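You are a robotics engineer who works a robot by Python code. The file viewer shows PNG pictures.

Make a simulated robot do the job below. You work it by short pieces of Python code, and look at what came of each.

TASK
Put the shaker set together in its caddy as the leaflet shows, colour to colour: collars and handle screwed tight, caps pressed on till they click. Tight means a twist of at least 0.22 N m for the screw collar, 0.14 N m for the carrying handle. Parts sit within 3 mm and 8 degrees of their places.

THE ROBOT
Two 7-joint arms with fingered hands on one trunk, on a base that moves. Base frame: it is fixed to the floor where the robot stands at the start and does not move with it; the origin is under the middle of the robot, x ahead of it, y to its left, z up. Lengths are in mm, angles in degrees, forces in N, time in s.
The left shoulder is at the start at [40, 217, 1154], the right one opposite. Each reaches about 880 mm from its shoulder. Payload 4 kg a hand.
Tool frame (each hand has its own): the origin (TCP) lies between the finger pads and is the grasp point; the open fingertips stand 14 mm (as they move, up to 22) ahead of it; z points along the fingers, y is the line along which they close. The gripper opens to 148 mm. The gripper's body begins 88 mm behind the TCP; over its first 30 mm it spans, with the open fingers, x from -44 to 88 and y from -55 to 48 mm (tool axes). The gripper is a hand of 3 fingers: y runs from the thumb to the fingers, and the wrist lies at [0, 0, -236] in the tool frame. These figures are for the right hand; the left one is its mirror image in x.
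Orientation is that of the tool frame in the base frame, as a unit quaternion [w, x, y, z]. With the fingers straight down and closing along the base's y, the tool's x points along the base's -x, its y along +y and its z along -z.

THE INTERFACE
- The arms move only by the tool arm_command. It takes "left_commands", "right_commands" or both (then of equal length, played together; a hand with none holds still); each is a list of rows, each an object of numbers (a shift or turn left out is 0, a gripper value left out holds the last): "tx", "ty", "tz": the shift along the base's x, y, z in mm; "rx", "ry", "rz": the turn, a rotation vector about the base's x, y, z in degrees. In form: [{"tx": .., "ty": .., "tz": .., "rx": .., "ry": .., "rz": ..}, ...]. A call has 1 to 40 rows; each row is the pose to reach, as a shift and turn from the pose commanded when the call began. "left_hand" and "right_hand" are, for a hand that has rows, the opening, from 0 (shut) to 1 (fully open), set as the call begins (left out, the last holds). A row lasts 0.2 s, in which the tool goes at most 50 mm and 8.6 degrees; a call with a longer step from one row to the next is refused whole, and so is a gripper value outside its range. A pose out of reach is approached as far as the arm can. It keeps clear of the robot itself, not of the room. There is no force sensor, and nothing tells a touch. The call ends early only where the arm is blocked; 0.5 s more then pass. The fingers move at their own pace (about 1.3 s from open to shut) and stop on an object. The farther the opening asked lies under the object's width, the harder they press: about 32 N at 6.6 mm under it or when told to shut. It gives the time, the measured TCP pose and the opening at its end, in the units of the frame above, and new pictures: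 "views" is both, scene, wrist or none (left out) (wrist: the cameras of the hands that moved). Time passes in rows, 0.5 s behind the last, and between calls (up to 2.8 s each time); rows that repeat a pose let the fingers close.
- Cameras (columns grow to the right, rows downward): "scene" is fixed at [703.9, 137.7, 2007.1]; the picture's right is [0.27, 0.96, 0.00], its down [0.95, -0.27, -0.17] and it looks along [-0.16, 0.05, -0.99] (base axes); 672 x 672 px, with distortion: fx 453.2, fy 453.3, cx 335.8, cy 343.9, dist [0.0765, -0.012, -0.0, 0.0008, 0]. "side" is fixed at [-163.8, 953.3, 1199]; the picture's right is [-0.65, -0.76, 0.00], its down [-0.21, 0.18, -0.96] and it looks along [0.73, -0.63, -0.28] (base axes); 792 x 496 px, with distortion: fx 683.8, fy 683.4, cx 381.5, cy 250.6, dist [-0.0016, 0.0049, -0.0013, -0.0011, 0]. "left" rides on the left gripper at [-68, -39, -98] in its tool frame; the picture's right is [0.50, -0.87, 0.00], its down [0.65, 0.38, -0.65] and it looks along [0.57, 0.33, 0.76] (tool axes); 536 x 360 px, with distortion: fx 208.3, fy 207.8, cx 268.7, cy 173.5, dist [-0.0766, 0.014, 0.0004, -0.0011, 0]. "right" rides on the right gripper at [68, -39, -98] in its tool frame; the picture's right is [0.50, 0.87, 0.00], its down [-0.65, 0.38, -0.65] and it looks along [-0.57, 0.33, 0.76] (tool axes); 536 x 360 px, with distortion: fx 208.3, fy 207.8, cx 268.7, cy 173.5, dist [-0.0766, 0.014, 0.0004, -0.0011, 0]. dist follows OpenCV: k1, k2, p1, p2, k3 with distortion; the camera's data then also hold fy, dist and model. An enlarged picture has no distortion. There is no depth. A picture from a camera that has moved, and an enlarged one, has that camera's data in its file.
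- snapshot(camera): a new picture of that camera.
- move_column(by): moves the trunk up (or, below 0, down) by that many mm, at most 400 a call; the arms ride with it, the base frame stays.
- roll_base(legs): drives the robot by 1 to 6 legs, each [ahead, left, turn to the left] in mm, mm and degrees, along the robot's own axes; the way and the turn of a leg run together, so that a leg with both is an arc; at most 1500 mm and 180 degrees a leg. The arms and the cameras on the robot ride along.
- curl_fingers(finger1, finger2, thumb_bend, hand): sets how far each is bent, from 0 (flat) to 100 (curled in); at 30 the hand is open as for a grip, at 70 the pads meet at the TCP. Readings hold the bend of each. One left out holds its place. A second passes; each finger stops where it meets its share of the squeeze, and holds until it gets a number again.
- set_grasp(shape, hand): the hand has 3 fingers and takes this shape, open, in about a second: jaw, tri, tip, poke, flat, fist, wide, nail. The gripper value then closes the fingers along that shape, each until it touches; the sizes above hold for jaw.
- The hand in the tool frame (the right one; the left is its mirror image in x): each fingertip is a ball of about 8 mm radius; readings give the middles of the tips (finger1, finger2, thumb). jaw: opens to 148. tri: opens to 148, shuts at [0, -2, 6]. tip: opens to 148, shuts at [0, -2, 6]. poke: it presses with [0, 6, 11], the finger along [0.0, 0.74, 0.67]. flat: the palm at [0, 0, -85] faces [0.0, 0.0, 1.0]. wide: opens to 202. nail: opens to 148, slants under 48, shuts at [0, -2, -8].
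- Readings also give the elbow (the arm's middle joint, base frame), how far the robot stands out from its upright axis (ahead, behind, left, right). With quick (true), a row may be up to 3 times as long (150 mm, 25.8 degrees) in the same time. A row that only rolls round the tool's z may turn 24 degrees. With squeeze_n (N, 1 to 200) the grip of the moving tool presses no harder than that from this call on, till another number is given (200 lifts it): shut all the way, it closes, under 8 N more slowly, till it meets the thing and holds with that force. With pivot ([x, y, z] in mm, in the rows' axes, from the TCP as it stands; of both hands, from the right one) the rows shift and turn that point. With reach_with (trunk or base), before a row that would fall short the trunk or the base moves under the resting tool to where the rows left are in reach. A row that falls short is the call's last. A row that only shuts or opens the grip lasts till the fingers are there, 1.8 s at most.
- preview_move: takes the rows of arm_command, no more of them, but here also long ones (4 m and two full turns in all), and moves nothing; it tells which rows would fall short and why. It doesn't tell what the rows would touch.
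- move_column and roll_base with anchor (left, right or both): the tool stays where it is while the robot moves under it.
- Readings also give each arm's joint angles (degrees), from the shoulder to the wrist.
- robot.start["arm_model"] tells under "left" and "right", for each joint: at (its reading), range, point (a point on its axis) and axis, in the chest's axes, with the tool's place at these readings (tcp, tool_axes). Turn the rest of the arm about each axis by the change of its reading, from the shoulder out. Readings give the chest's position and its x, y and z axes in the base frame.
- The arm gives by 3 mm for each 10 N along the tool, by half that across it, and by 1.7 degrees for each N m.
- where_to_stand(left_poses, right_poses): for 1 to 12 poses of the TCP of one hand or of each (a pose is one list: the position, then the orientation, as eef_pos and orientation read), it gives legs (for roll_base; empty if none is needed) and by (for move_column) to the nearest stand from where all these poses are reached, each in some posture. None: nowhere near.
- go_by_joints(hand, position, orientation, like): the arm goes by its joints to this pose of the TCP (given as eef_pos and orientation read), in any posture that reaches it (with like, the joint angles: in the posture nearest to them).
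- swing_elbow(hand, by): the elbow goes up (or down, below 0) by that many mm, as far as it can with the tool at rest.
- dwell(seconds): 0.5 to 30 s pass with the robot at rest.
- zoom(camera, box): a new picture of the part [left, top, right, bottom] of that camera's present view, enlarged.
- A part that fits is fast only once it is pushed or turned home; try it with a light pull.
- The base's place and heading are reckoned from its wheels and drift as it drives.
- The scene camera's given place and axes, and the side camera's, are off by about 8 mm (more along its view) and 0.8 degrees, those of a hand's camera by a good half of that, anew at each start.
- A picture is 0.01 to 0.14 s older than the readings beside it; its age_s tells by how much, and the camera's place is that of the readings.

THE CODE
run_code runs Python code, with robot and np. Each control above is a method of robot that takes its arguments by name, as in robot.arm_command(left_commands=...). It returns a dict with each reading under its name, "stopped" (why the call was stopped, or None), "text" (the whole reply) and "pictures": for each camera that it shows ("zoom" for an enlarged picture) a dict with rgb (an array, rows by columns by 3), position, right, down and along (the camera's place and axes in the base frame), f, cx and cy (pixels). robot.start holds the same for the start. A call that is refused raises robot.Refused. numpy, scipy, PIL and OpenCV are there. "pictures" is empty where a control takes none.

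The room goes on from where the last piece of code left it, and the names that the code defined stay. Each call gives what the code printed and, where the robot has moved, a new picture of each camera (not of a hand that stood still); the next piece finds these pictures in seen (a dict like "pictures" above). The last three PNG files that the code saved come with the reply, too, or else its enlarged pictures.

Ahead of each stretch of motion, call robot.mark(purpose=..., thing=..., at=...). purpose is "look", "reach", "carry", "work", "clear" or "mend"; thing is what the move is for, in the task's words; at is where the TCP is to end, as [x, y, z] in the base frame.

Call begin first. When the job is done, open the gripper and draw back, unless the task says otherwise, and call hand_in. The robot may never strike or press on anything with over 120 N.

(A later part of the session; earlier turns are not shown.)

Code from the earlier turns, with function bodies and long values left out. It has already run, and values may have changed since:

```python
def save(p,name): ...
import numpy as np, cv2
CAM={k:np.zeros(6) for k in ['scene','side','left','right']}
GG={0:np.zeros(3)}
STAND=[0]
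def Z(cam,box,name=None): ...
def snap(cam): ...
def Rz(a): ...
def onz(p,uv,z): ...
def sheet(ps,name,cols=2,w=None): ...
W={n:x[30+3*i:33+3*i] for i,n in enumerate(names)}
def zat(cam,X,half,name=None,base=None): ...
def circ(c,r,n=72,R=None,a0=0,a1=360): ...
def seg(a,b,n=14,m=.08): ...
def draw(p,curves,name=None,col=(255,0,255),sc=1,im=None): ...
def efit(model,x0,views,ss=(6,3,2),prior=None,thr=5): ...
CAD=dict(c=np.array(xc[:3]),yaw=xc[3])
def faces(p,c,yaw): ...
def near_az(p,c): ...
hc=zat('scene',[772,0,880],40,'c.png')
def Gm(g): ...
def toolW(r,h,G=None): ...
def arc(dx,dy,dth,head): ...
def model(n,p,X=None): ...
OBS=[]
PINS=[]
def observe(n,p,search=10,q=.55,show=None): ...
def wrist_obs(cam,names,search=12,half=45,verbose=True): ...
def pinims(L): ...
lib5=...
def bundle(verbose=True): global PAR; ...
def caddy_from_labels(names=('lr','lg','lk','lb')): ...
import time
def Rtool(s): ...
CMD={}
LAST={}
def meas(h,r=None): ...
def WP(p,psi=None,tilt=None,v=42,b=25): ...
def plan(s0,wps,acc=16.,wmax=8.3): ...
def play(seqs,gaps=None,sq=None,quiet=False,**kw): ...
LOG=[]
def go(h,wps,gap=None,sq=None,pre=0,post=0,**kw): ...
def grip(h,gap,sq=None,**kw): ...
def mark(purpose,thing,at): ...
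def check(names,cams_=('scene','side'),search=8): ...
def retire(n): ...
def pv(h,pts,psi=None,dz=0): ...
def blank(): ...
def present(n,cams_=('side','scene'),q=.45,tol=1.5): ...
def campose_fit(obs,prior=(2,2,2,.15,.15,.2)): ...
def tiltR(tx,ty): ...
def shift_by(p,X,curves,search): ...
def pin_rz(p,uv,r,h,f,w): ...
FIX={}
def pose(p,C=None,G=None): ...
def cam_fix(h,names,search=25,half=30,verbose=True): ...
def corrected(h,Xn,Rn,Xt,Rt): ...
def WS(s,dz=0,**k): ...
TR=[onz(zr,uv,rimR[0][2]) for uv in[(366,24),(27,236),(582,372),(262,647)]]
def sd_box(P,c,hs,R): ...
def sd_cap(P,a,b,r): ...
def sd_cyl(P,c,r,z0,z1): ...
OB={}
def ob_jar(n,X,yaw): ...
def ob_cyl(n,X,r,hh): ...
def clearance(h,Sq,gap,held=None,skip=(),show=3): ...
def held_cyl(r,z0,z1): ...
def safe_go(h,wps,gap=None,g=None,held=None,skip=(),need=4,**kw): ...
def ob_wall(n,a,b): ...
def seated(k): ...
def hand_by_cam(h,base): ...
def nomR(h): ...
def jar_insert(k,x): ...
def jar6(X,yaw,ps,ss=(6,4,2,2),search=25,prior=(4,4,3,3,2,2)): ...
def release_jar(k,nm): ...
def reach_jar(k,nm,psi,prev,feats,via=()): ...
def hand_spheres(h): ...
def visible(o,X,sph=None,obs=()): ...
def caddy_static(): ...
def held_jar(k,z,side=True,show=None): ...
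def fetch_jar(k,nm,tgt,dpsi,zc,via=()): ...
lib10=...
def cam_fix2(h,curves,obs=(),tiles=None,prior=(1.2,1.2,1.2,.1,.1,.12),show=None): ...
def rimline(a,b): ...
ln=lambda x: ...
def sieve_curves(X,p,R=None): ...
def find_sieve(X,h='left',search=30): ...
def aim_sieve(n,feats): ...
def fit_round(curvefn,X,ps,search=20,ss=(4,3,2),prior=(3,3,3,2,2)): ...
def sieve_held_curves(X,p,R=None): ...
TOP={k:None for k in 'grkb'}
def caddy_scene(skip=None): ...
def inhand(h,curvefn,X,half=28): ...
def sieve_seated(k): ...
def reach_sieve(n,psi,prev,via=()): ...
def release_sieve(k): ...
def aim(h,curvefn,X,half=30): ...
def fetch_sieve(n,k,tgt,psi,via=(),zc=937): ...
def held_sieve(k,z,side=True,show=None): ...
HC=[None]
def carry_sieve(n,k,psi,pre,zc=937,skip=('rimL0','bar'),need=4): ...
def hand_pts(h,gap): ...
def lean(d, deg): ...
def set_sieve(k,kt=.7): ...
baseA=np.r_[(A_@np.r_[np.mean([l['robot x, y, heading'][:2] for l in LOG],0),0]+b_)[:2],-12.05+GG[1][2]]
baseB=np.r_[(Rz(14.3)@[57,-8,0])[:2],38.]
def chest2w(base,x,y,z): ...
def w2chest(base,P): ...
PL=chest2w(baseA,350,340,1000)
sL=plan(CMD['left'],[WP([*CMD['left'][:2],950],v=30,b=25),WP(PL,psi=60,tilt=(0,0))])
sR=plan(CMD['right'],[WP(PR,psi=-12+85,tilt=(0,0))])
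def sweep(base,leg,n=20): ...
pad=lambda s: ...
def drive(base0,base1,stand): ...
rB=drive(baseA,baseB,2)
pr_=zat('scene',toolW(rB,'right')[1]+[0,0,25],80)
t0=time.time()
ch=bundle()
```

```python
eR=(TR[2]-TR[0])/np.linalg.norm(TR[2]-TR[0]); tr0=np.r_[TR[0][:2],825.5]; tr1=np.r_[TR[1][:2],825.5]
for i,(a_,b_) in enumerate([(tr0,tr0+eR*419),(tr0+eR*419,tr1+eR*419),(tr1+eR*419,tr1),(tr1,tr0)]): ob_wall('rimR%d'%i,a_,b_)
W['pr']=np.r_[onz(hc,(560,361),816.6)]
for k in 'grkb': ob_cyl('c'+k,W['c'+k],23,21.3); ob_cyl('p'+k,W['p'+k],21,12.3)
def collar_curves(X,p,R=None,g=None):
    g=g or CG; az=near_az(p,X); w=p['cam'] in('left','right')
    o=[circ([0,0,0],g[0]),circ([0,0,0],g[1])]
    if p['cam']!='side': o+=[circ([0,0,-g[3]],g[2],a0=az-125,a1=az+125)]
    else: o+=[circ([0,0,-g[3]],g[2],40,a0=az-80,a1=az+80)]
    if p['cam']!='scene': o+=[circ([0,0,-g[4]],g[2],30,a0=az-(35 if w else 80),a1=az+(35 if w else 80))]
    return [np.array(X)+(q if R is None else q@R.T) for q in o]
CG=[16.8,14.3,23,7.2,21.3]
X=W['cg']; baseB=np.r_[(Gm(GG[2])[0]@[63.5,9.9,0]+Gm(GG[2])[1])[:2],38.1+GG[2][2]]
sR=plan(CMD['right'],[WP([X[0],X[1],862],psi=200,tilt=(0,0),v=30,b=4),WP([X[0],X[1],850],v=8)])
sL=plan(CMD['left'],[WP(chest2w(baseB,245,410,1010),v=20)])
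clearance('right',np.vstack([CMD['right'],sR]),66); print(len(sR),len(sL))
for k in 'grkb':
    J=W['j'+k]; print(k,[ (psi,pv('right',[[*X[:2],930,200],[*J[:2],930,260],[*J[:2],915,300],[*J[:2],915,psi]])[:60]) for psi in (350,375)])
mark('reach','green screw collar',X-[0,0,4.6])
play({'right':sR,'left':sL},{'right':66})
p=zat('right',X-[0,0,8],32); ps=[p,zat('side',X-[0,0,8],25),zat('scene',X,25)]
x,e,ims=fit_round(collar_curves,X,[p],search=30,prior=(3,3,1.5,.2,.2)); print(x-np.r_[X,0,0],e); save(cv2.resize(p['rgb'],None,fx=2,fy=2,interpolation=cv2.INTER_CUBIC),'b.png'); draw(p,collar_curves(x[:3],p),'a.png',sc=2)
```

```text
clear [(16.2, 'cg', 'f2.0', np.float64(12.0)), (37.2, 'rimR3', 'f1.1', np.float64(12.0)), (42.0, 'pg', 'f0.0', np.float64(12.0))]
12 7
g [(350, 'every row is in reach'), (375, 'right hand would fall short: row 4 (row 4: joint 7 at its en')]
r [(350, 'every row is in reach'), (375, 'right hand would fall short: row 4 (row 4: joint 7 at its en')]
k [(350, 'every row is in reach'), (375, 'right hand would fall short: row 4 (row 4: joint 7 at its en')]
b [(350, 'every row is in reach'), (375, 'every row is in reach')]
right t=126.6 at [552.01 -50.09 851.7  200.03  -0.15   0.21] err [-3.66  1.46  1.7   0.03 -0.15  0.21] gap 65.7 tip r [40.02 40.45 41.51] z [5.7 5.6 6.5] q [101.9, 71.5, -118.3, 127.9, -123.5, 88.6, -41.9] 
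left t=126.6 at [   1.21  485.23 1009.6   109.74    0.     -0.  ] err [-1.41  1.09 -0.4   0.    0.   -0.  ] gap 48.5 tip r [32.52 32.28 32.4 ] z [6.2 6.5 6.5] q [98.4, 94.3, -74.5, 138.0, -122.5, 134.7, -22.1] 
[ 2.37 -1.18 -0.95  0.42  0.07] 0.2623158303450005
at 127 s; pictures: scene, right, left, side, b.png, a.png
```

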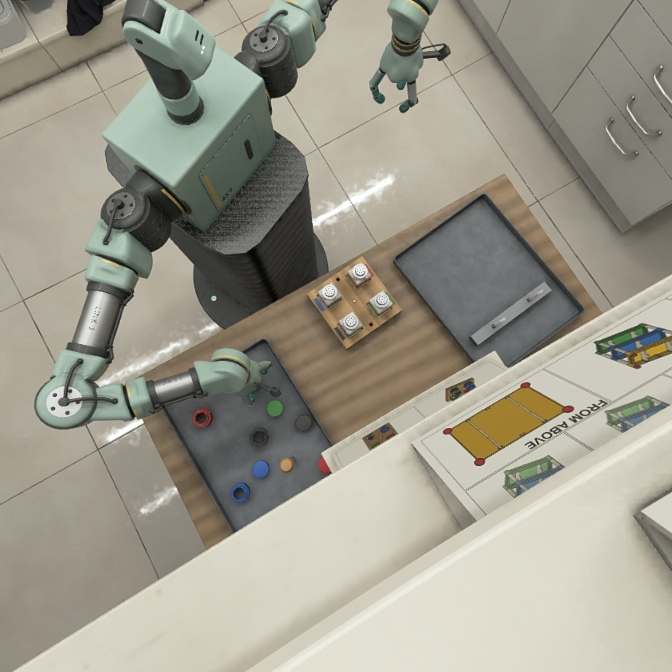

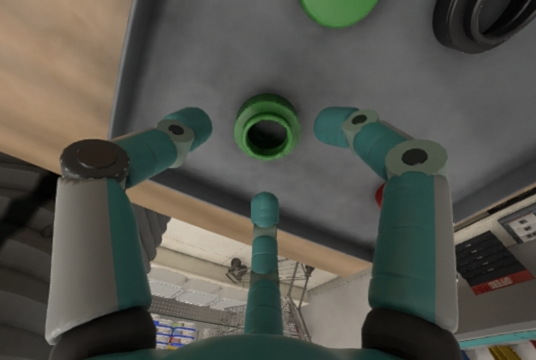

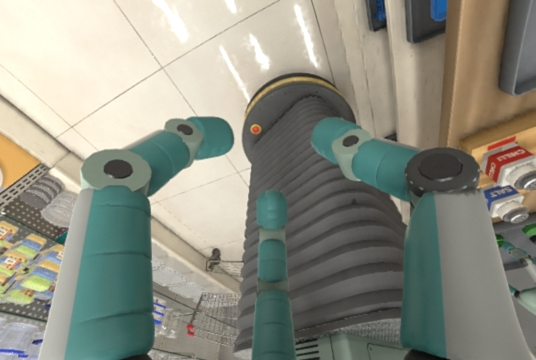

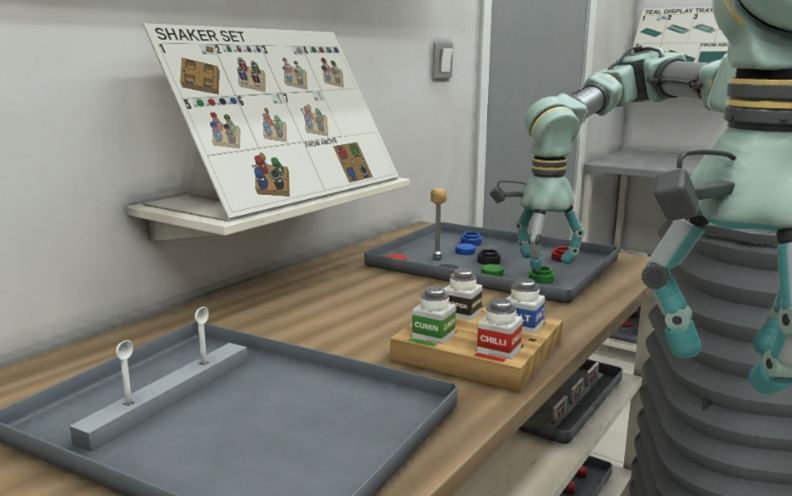

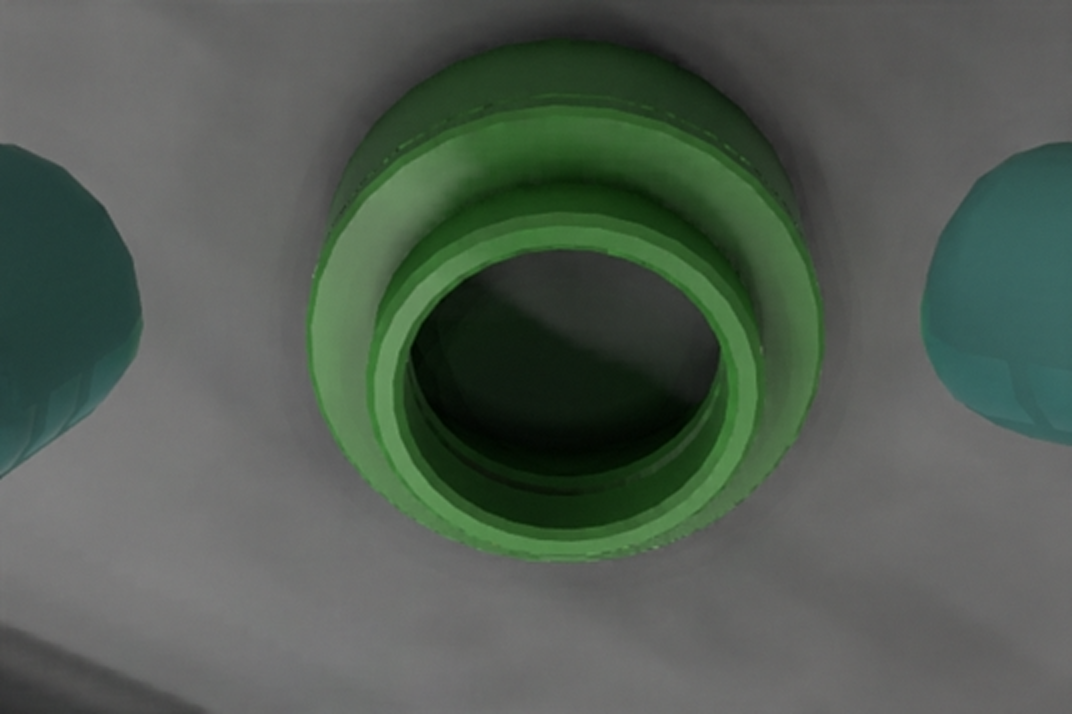

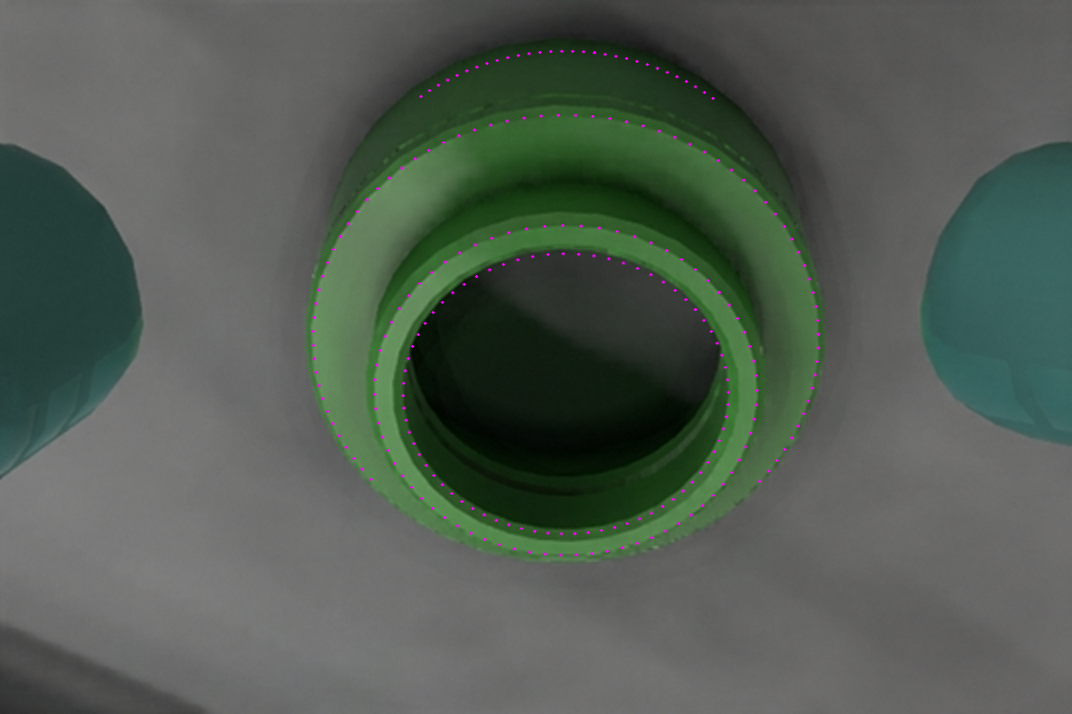

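```python
def cm(x): return collar_curves(np.r_[x[:2],x[2]],p,None,[16.7,*x[3:]])
x2,e,k=efit(cm,[*x[:3],15.1,22.8,7.2,22.3],[(p,None)],ss=(3,2,2),prior=[2,2,2,.5,.5,.5,1]); print(x2,e)
CG=[16.7,*x2[3:]]; draw(p,cm(x2),'a.png',sc=2)
base,e=cam_fix('right',['cg','pg'],verbose=False); print(hand_by_cam('right',base)-CMD['right'])
hb=hand_by_cam('right',base); OFFR=(hb-CMD['right'])[:3]*.5+(meas('right')-CMD['right'])[:3]*.2; print(OFFR)
CMD['right'][:3]+=OFFR
tgt=aim('right',collar_curves,X); print(tgt-X)
safe_go('right',[WP(tgt+[0,0,8],psi=222,v=12,b=3),WP(tgt-[0,0,4.4],psi=226,v=7)],g=66,need=3)
grip('right',0,sq=12)
inh,ims=inhand('right',collar_curves,X,32); sheet([ims[0],zat('side',X,25)],'b.png')
```

```text
[558.28 -52.42 825.35  15.07  22.93   6.88  22.3 ] 0.24486014695778158
  fix ['cg'] [-2.51  0.84  0.27  0.01  0.02 -0.02] 0.1
[-4.22  0.83  0.73  0.18 -0.22  0.27]
[-2.84  0.71  0.71]
  seen at [ 2.61 -0.86 -0.25] aim - map [ 1.43 -0.11 -0.  ] 0.22
[ 1.   -0.07 -0.  ]
  clear [(7.7, 'cg', 'f2.0', np.float64(6.0)), (13.0, 'pg', 'f0.1', np.float64(6.0)), (35.7, 'rimR3', 'f1.1', np.float64(1.0))]
right t=128.2 at [557.9  -51.63 820.8  226.05   0.06   0.15] err [ 1.23 -0.01 -0.4   0.05  0.06  0.15] gap 65.7 tip r [40.02 40.45 41.51] z [5.7 5.6 6.5] q [99.2, 70.6, -121.4, 125.4, -124.7, 82.5, -66.1] 
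right t=129.6 at [557.9  -51.63 821.   226.05   0.06   0.15] err [ 1.23 -0.01 -0.2   0.05  0.06  0.15] gap 41.5 tip r [28.22 27.41 29.1 ] z [6.  6.7 5.6] q [99.2, 70.6, -121.4, 125.4, -124.7, 82.5, -66.2] 
  in hand [ 1.45 -0.1  -6.22] [-0.02 -0.31] 0.19
at 130 s; pictures: scene, right, side, a.png, c.png, b.png
```

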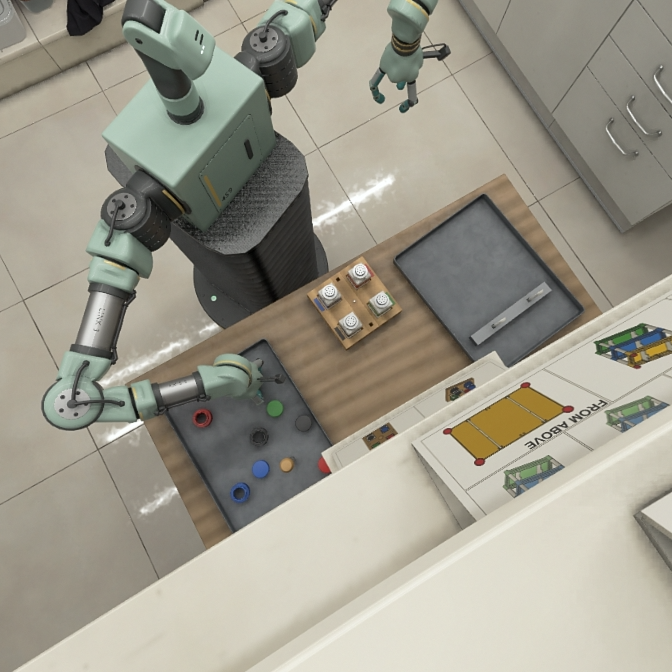

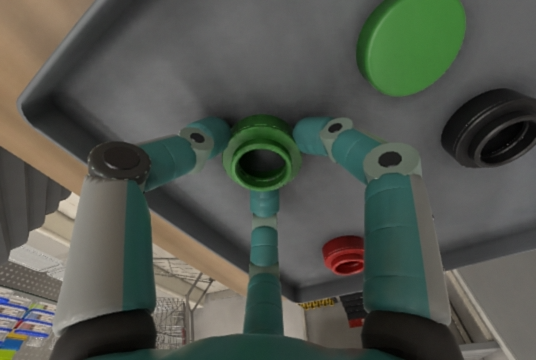

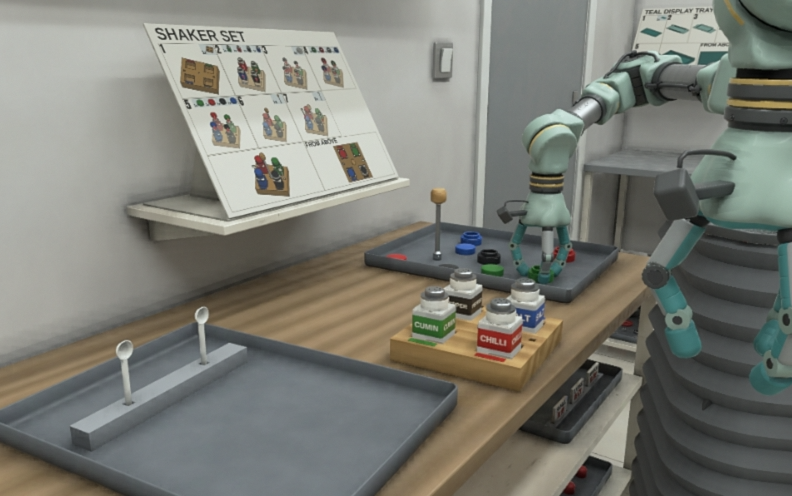

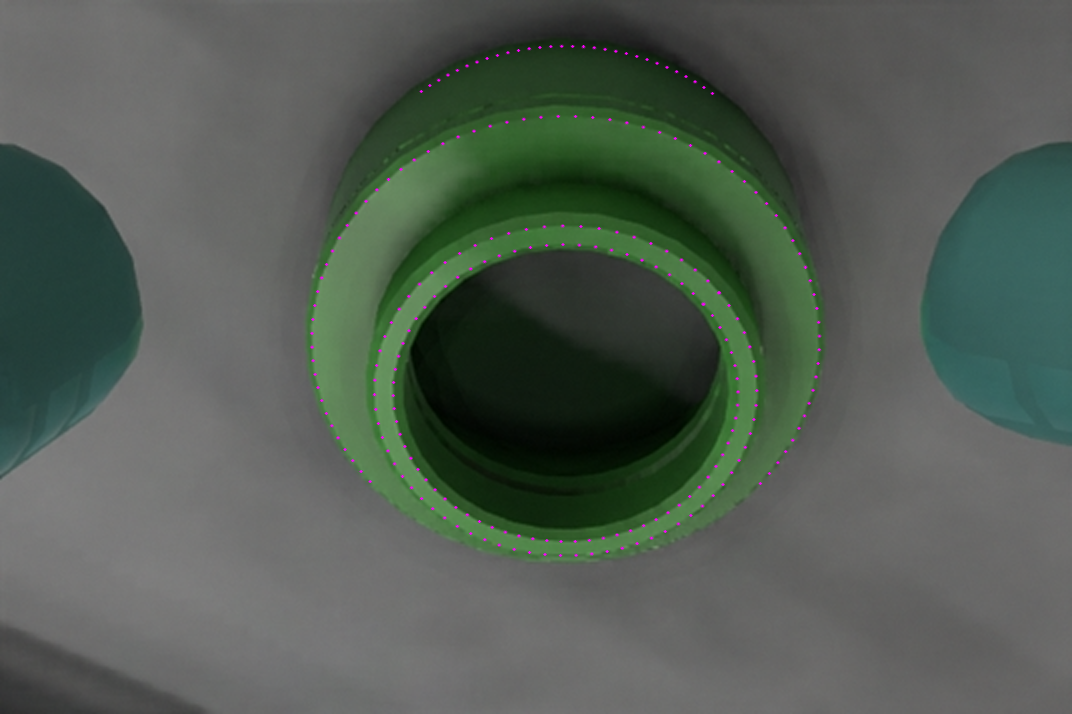

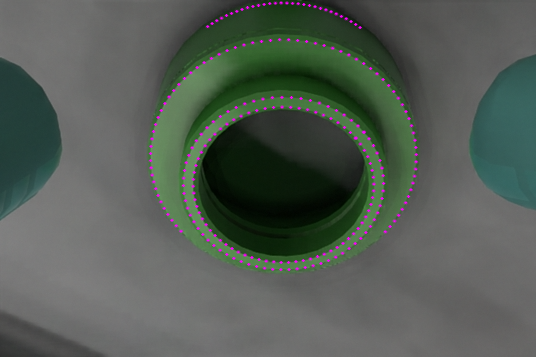

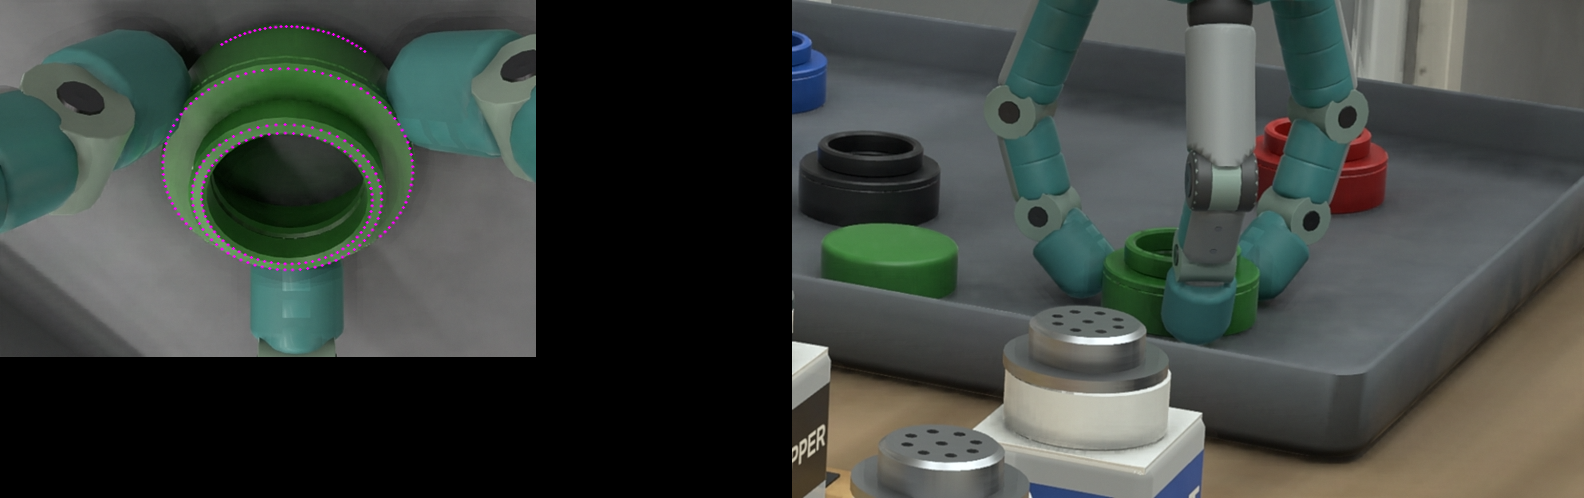

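```python
retire('cg'); OB.pop('cg')
for k in 'grkb': ob_cyl('top'+k,W['j'+k]+[0,0,11.6],13.4,8.4); OB['fl'+k]=(lambda P,J=W['j'+k].copy():sd_cyl(P,J,19,J[2],J[2]+3))
HCOL=held_cyl(23,-4,17)
def caddy_scene():
    cur=caddy_static(); obs=[]
    for q in 'grkb':
        J=W['j'+q]; obs+=[OB['j'+q],OB['top'+q],OB['fl'+q]]
        if TOP[q]=='sieve': cur+=[circ(J+[0,0,11.6],12.1),circ(J+[0,0,3.2],19)]
        elif TOP[q]=='collar': C=W['C'+q]; cur+=[circ(C,CG[0]),circ(C,CG[1]),circ(C-[0,0,CG[3]],CG[2])]
        elif TOP[q]=='cap': cur+=[circ(W['P'+q],PG[0])]
        for i in range(4):
            for z in (21.8,47.8): cur.append(seg(J+Rz(JYAW[q]+90*i)@[22.8,-17,-z],J+Rz(JYAW[q]+90*i)@[22.8,17,-z],10,0)) if False else None
    return cur,obs
JYAW={k:CAD['yaw'] for k in 'grkb'}
def held_round(k,z,curvefn,r_,hh,side=True,show=None,half=34,fix=True):
    Xs=np.r_[W['j'+k][:2],z]; cur,obs=caddy_scene(); obs.append(lambda P:sd_cyl(P,Xs,r_+2,z-hh-2,z+1))
    base,e=cam_fix2('right',cur,obs,show=show); HC[0]=hand_by_cam('right',base)-CMD['right']
    ps=[zat('right',Xs-[0,0,7],half,base=base)]+([zat('side',Xs-[0,0,10],25)] if side else [])
    x,e,ims=fit_round(curvefn,Xs,ps); print('  held',x,'off',x[:2]-Xs[:2],round(e,2),'hand-cmd',HC[0]); held_round.ps=ps; return x,e,ims
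J=W['jg']; psi=345; T=np.r_[J[:2],916.5]-Rtool([0,0,0,psi,0,0])@[.6,-.3,-4.8]
mark('carry','green screw collar',T-[0,0,12])
safe_go('right',[WP([*CMD['right'][:2],935],b=45,v=35),WP([T[0],T[1],940],b=15,v=35),WP(T+[0,0,10],psi=psi,v=14,b=3),WP(T,v=5)],g=42,held=HCOL,skip=['topg','flg'])
x,e,ims=held_round('g',916.5,collar_curves,23,22,show='b.png'); sheet(ims,'a.png')
for p in held_round.ps: print(p['cam'],*fit_round(collar_curves,x[:3],[p])[:2])
print(LAST['r']['text'].split('\n')[-7:-5])
```

```text
clear [(7.8, 'jg', 'held', np.float64(19.0)), (20.2, 'pg', 'f0.1', np.float64(0.0)), (22.8, 'topk', 'held', np.float64(11.8))]
right t=134.5 at [455.94 332.03 912.2  344.7   -0.02  -0.11] err [ 2.62  1.7   0.5  -0.3  -0.02 -0.11] gap 41.3 tip r [26.59 27.41 29.1 ] z [5.5 6.7 5.6] q [103.7, 7.3, -111.5, 84.5, -99.1, 85.7, -169.7] 
  fix2 [ 3.44 -0.48  2.2   0.01 -0.11 -0.01] n 236 med 0.24
  held [456.64 329.89 918.03  -0.76  -0.99] off [ 3.97 -0.3 ] 0.63 hand-cmd [ 4.35 -0.91  2.26 -0.06  0.1  -0.32]
right [456.13 330.64 919.49  -0.82   1.1 ] 0.4978660322359967
side [448.27 339.03 921.69   1.06   0.39] 0.34965961216293906
['right_elbow: [521.1, 69.2, 1226.3]', "right joints allow a turn about the tool's z of: [360.0, 0.0]"]
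at 134 s; pictures: scene, right, side, b.png, a.png
```

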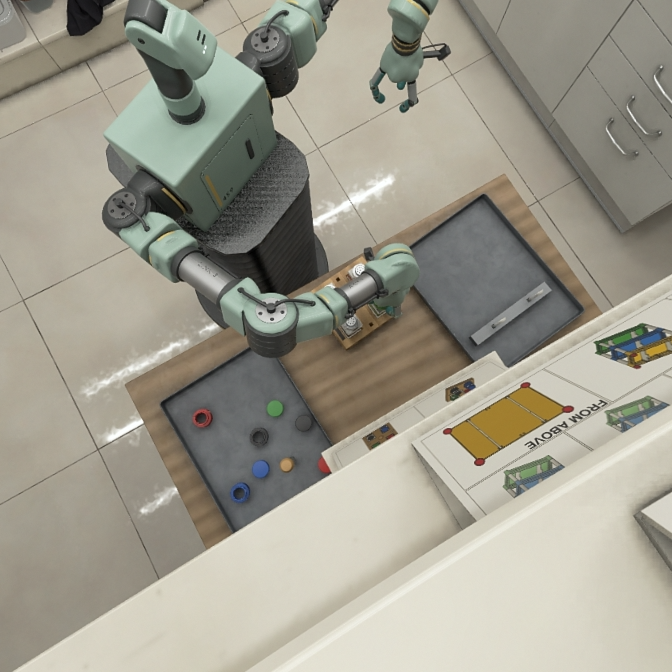

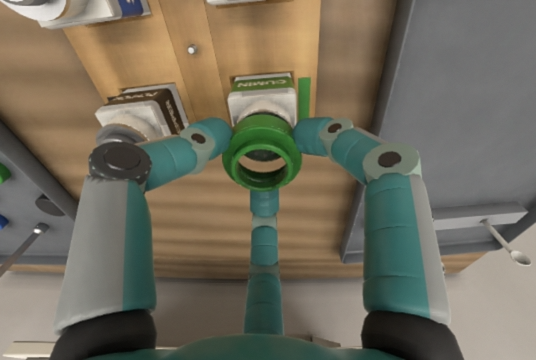

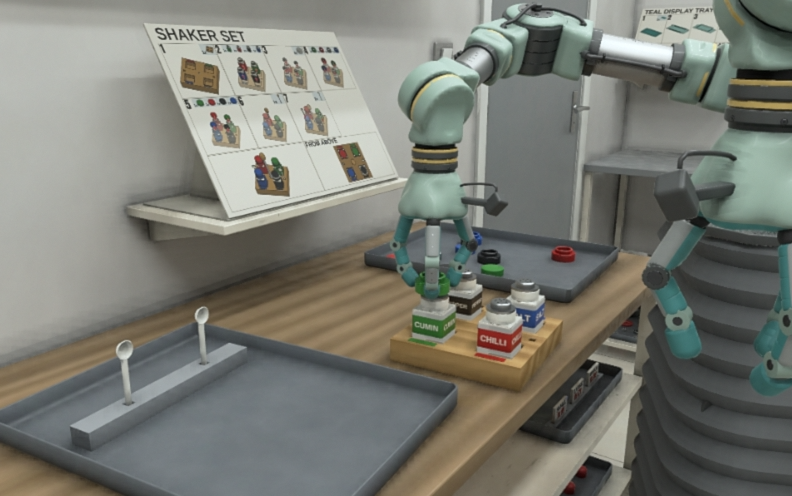

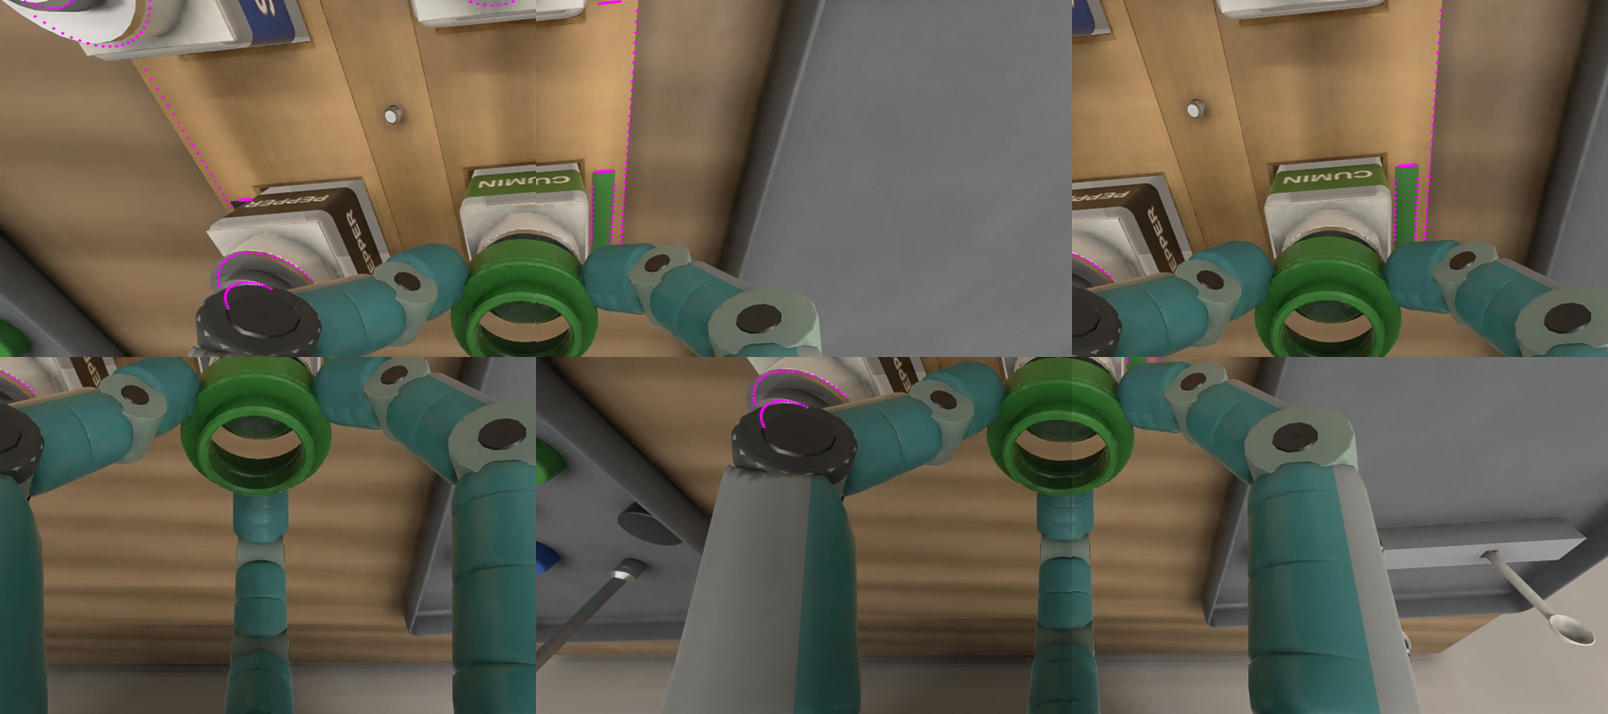

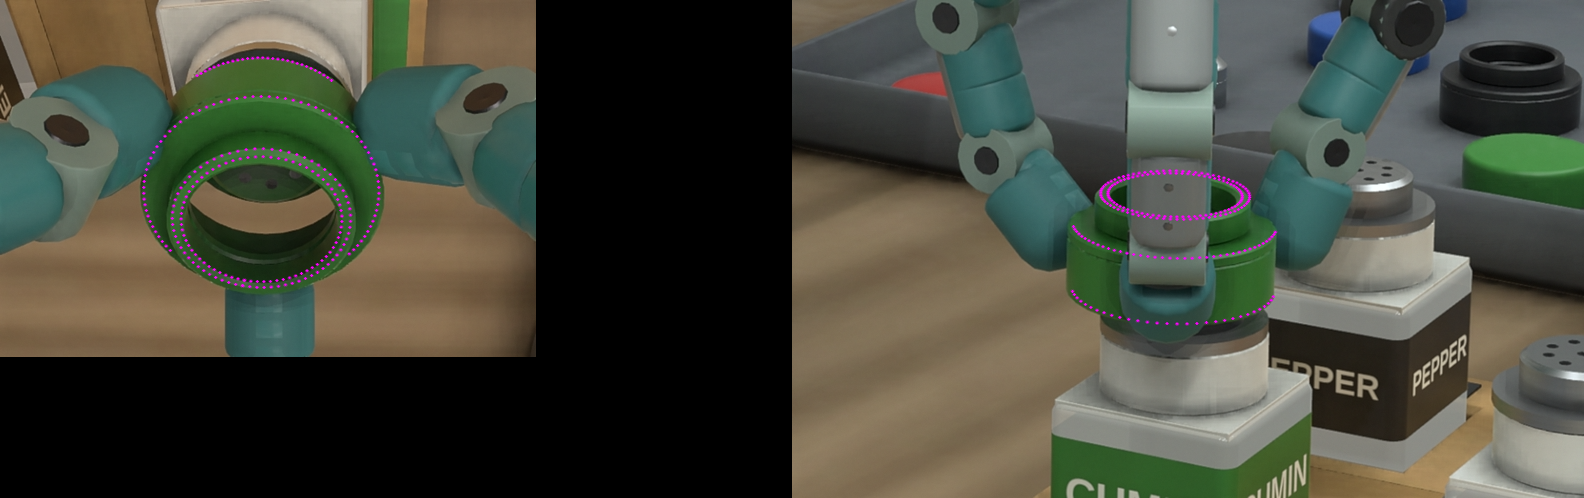

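```python
def collar_curves(X,p,R=None,g=None):
    g=g or CG; az=near_az(p,X); w=p['cam'] in('left','right')
    o=[circ([0,0,0],g[0]),circ([0,0,0],g[1])]
    if p['cam']!='side': o+=[circ([0,0,-g[3]],g[2],a0=az-125,a1=az+125)]
    else: o+=[circ([0,0,-g[3]],g[2],40,a0=az-80,a1=az+80)]
    if p['cam']!='scene': o+=[circ([0,0,-g[4]],g[5],30,a0=az-(35 if w else 80),a1=az+(35 if w else 80))]
    o=[np.array(X)+(q if R is None else q@R.T) for q in o]
    if p['cam']=='side':
        for s in(-90,90): e=Rz(az+s)@[g[5],0,0]; o.append(np.array(X)+seg(e-[0,0,9],e-[0,0,21],14,0)@(np.eye(3) if R is None else R).T)
    return o
CG=[17.0,15.35,23.25,7.0,22.0,23.7]
for k in 'rkb':
    X=W['c'+k]; ps=[zat('side',X-[0,0,10],20),zat('scene',X,20)]; ns=[len(collar_curves(X,q)) for q in ps]
    m=lambda x:sum([collar_curves(x[:3],q,None,list(x[3:])) for q in ps],[])
    x_,e,_=efit(m,[*X,*CG],[(ps[0],range(ns[0])),(ps[1],range(ns[0],sum(ns)))],ss=(2,1.5),prior=[1]*9); print(k,x_[:3]-X,x_[3:],e)
# the jars' own turn, from the side camera
def jar_side_curves(J,yaw,p):
    o=[]
    for i in faces(p,J-[0,0,35],yaw):
        for z in (21.8,47.8): o.append(seg(J+Rz(yaw+90*i)@[22.8,-17,-z],J+Rz(yaw+90*i)@[22.8,17,-z],14,0))
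    return o
def caddy_scene(h='right'):
    cur=caddy_static(); obs=[]; c=CAD['c']; R=Rz(CAD['yaw']); o=pose(snap(h))[1]; fake=dict(cam='side',position=o-0,R0=np.eye(3),stand=0)
    cur.append(circ(c+[0,0,STUD[0]],STUD[1],16))
    for q in 'grkb':
        J=W['j'+q]; obs+=[OB['j'+q],OB['top'+q],OB['fl'+q]]
        if TOP[q]=='sieve': cur+=[circ(J+[0,0,11.6],12.1),circ(J+[0,0,3.2],19)]
        elif TOP[q]=='collar': C=W['C'+q]; cur+=[circ(C,CG[0]),circ(C,CG[1]),circ(C-[0,0,CG[3]],CG[2])]
        elif TOP[q]=='cap': cur+=[circ(W['P'+q],PG[0])]
        for i in range(4):
            n=Rz(JYAW[q]+90*i)@[1,0,0]; d=o-(J+22.8*n-[0,0,35])
            if n@d/np.linalg.norm(d)>.25:
                for z in (21.8,47.8): cur.append(seg(J+Rz(JYAW[q]+90*i)@[22.8,-17,-z],J+Rz(JYAW[q]+90*i)@[22.8,17,-z],14,0))
    return cur,obs
STUD=[7.6,2.0]
def refit_jars(ks='grkb'):
    for q in ks:
        J=W['j'+q]; p=zat('side',J-[0,0,30],40); occ=[OB['j'+w] for w in 'grkb' if w!=q]+[OB['top'+w] for w in 'grkb' if w!=q]
        cs=jar_side_curves(J,JYAW[q],p); vis=[visible(pose(p)[1],c,None,occ) for c in cs]
        m=lambda x:[c[v] for c,v in zip(jar_side_curves(J+[x[1],x[2],x[3]],x[0],p),vis) if v.sum()>3]
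        x_,e,_=efit(m,[JYAW[q],0,0,0],[(p,None)],ss=(3,2),prior=[3,.3,.3,.3]); print(' jar',q,x_,round(e,2)); JYAW[q]=x_[0]
refit_jars()
x,e,ims=held_round('g',917.5,collar_curves,23.7,22,show='b.png'); sheet(ims,'a.png')
for p in held_round.ps: print(p['cam'],*fit_round(collar_curves,x[:3],[p],search=3)[:2])
```

```text
r [ 0.09 -0.1   0.36] [16.68 14.98 22.94  7.86 22.82 23.36] 0.16360894556492872
k [0.2  0.17 0.36] [16.68 15.06 22.85  7.85 22.63 23.38] 0.17272387702564343
b [-0.07 -0.02  0.34] [16.91 14.82 23.2   7.57 22.5  23.42] 0.3293637842348357
 jar g [19.2  -0.37 -0.06 -0.08] 0.12
 jar r [19.13 -0.52 -0.78 -0.06] 0.13
 jar k [19.51 -0.14 -0.08 -0.11] 0.19
 jar b [19.66 -0.01  0.03 -0.11] 0.06
  fix2 [ 3.57  1.12  2.11  0.02 -0.02 -0.05] n 310 med 0.3
  held [456.23 331.66 918.07  -0.28   0.6 ] off [3.56 1.47] 0.57 hand-cmd [ 4.35  0.66  2.06 -0.09  0.11 -0.23]
right [457.27 332.01 917.31   2.21  -1.1 ] 0.5479667935617559
side [460.82 326.44 915.57  -0.61  -1.45] 0.3773383947059728
at 134 s; pictures: b.png, a.png
```

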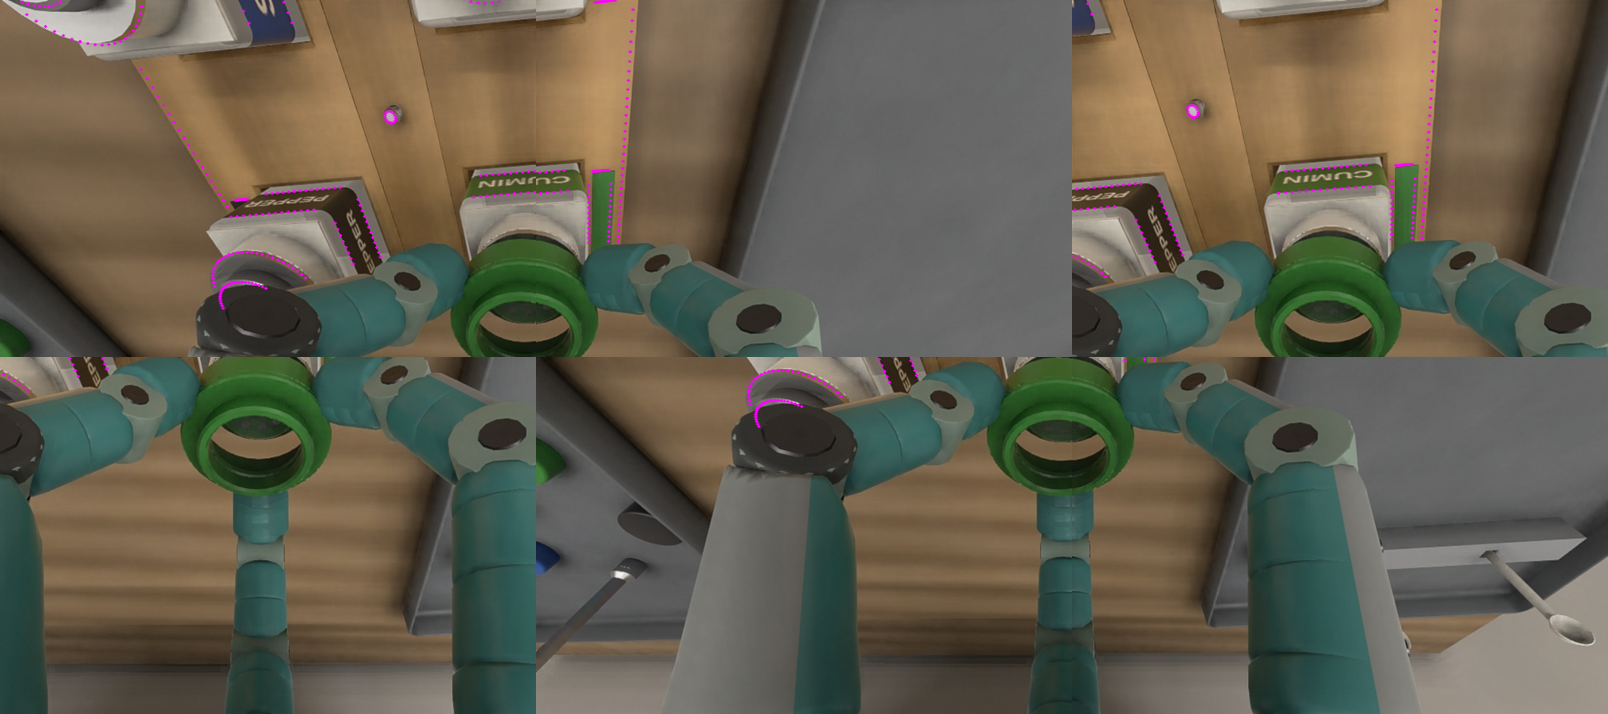

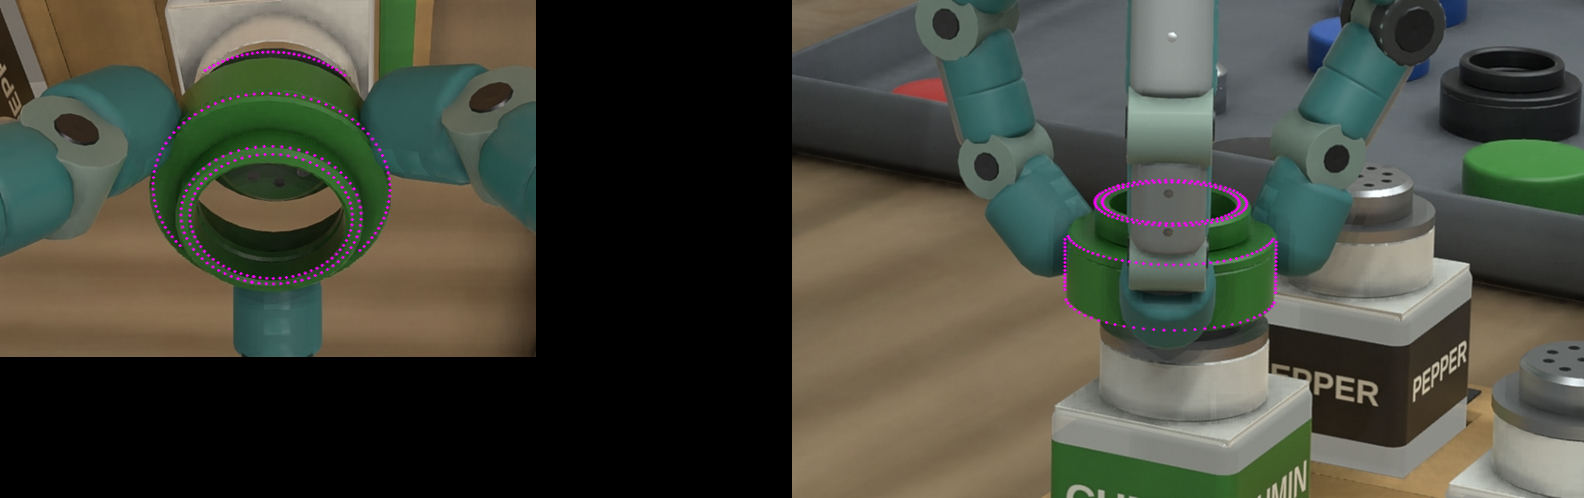

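```python
CG=[16.7,15.05,22.92,7.4,22.6,23.4]
src=lib10.replace("""    k=np.arange(-3,3.1,.5); D=np.array(np.meshgrid(k,k,k[2:-2])).reshape(3,-1).T
    e=np.r_[D[np.argmax([score(d) for d in D])],0,0,0]""","""    k=np.arange(-7,7.1,1.); D=np.array(np.meshgrid(k,k,k[3:-3])).reshape(3,-1).T; sc_=np.array([score(d) for d in D])
    k=np.arange(-.67,.7,.335); D2=np.array(np.meshgrid(k,k,k)).reshape(3,-1).T; D=np.vstack([D[i]+D2 for i in np.argsort(-sc_)[:8]])
    e=np.r_[D[np.argmax([score(d) for d in D])],0,0,0]""").replace("(1-.004*d@d)","(1-.0007*d@d)").replace("prior=(1.2,1.2,1.2,.1,.1,.12)","prior=(4,4,3,.12,.12,.2)")
exec(src)
x,e,ims=held_round('g',917.5,collar_curves,23.4,22,show='b.png'); sheet(ims,'a.png')
for p in held_round.ps: print(p['cam'],*fit_round(collar_curves,x[:3],[p],search=3)[:2])
```

```text
fix2 [ 4.54  0.1  -0.52  0.11 -0.02 -0.13] n 416 med 0.26
  held [456.46 330.75 918.18  -0.54  -1.79] off [3.79 0.56] 0.57 hand-cmd [ 5.34 -0.3  -0.54 -0.18  0.21 -0.24]
right [457.18 330.28 918.08   0.68   0.44] 0.45736065800025044
side [456.27 330.9  918.04   0.61  -0.52] 0.3360744129272173
at 134 s; pictures: b.png, a.png
```

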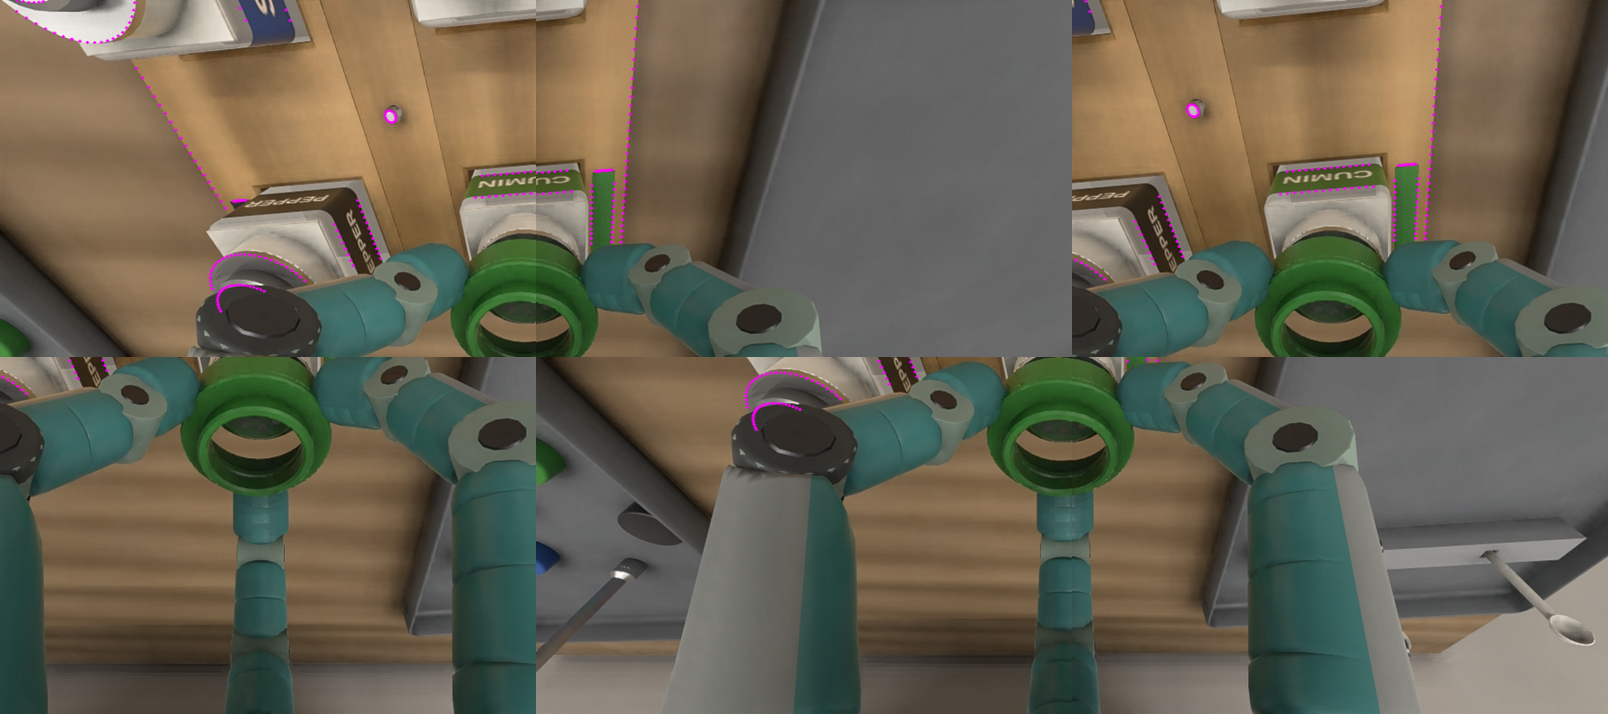

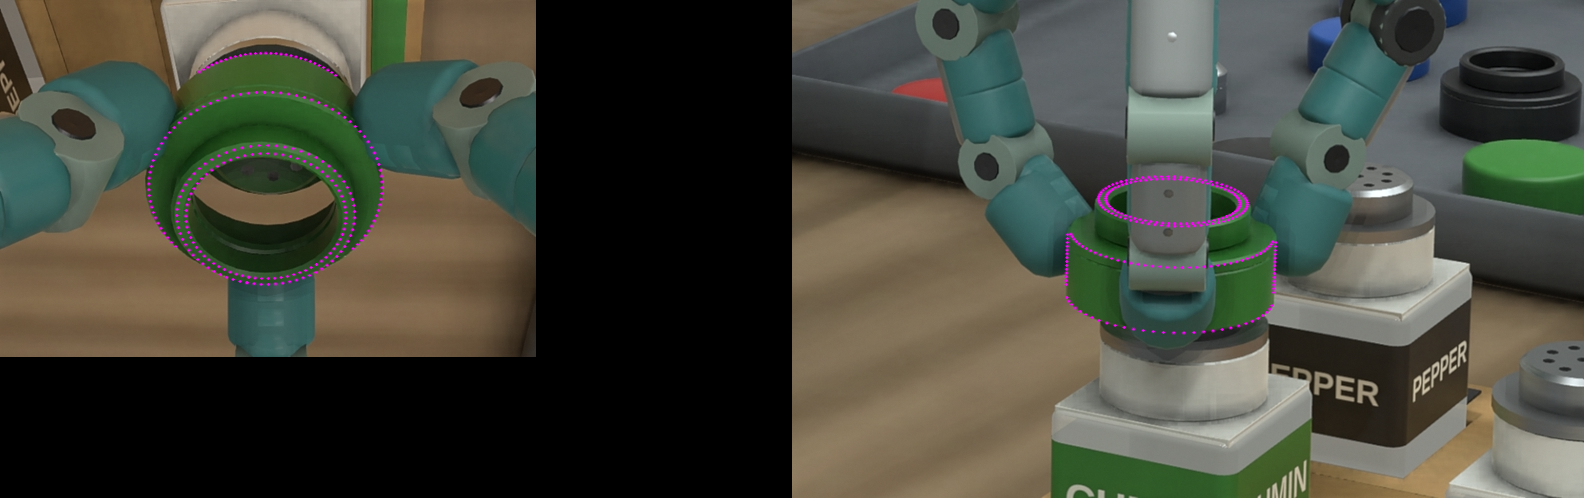

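```python
CAM['right'][2]+=2.3
s=CMD['right'].copy(); s[:3]+=np.r_[J[:2],914.5]-[456.6,330.6,918.1]; s[3]=343
go('right',[WS(s,v=2.5)])
x,e,ims=held_round('g',914.5,collar_curves,23.4,22); sheet(ims,'a.png')
for p in held_round.ps: print(p['cam'],*fit_round(collar_curves,x[:3],[p],search=3)[:2])
```

```text
right t=135.6 at [451.63 330.55 907.4  343.08  -0.15  -0.21] err [ 2.24  0.64 -0.7   0.08 -0.15 -0.21] gap 41.3 tip r [26.59 27.41 29.1 ] z [5.5 6.7 5.6] q [103.4, 7.1, -111.5, 85.3, -99.4, 85.5, -166.8] 
  fix2 [ 1.43 -0.03  1.57  0.14 -0.05 -0.11] n 431 med 0.24
  held [452.69 329.18 914.75   0.4    0.06] off [ 0.02 -1.01] 0.45 hand-cmd [ 3.23 -1.41  1.7   0.18 -0.15 -0.36]
right [452.71 329.22 914.77   0.78   0.06] 0.2923425043174378
side [452.12 329.41 914.73   0.54  -0.39] 0.283970583614009
at 136 s; pictures: scene, right, side, a.png
```

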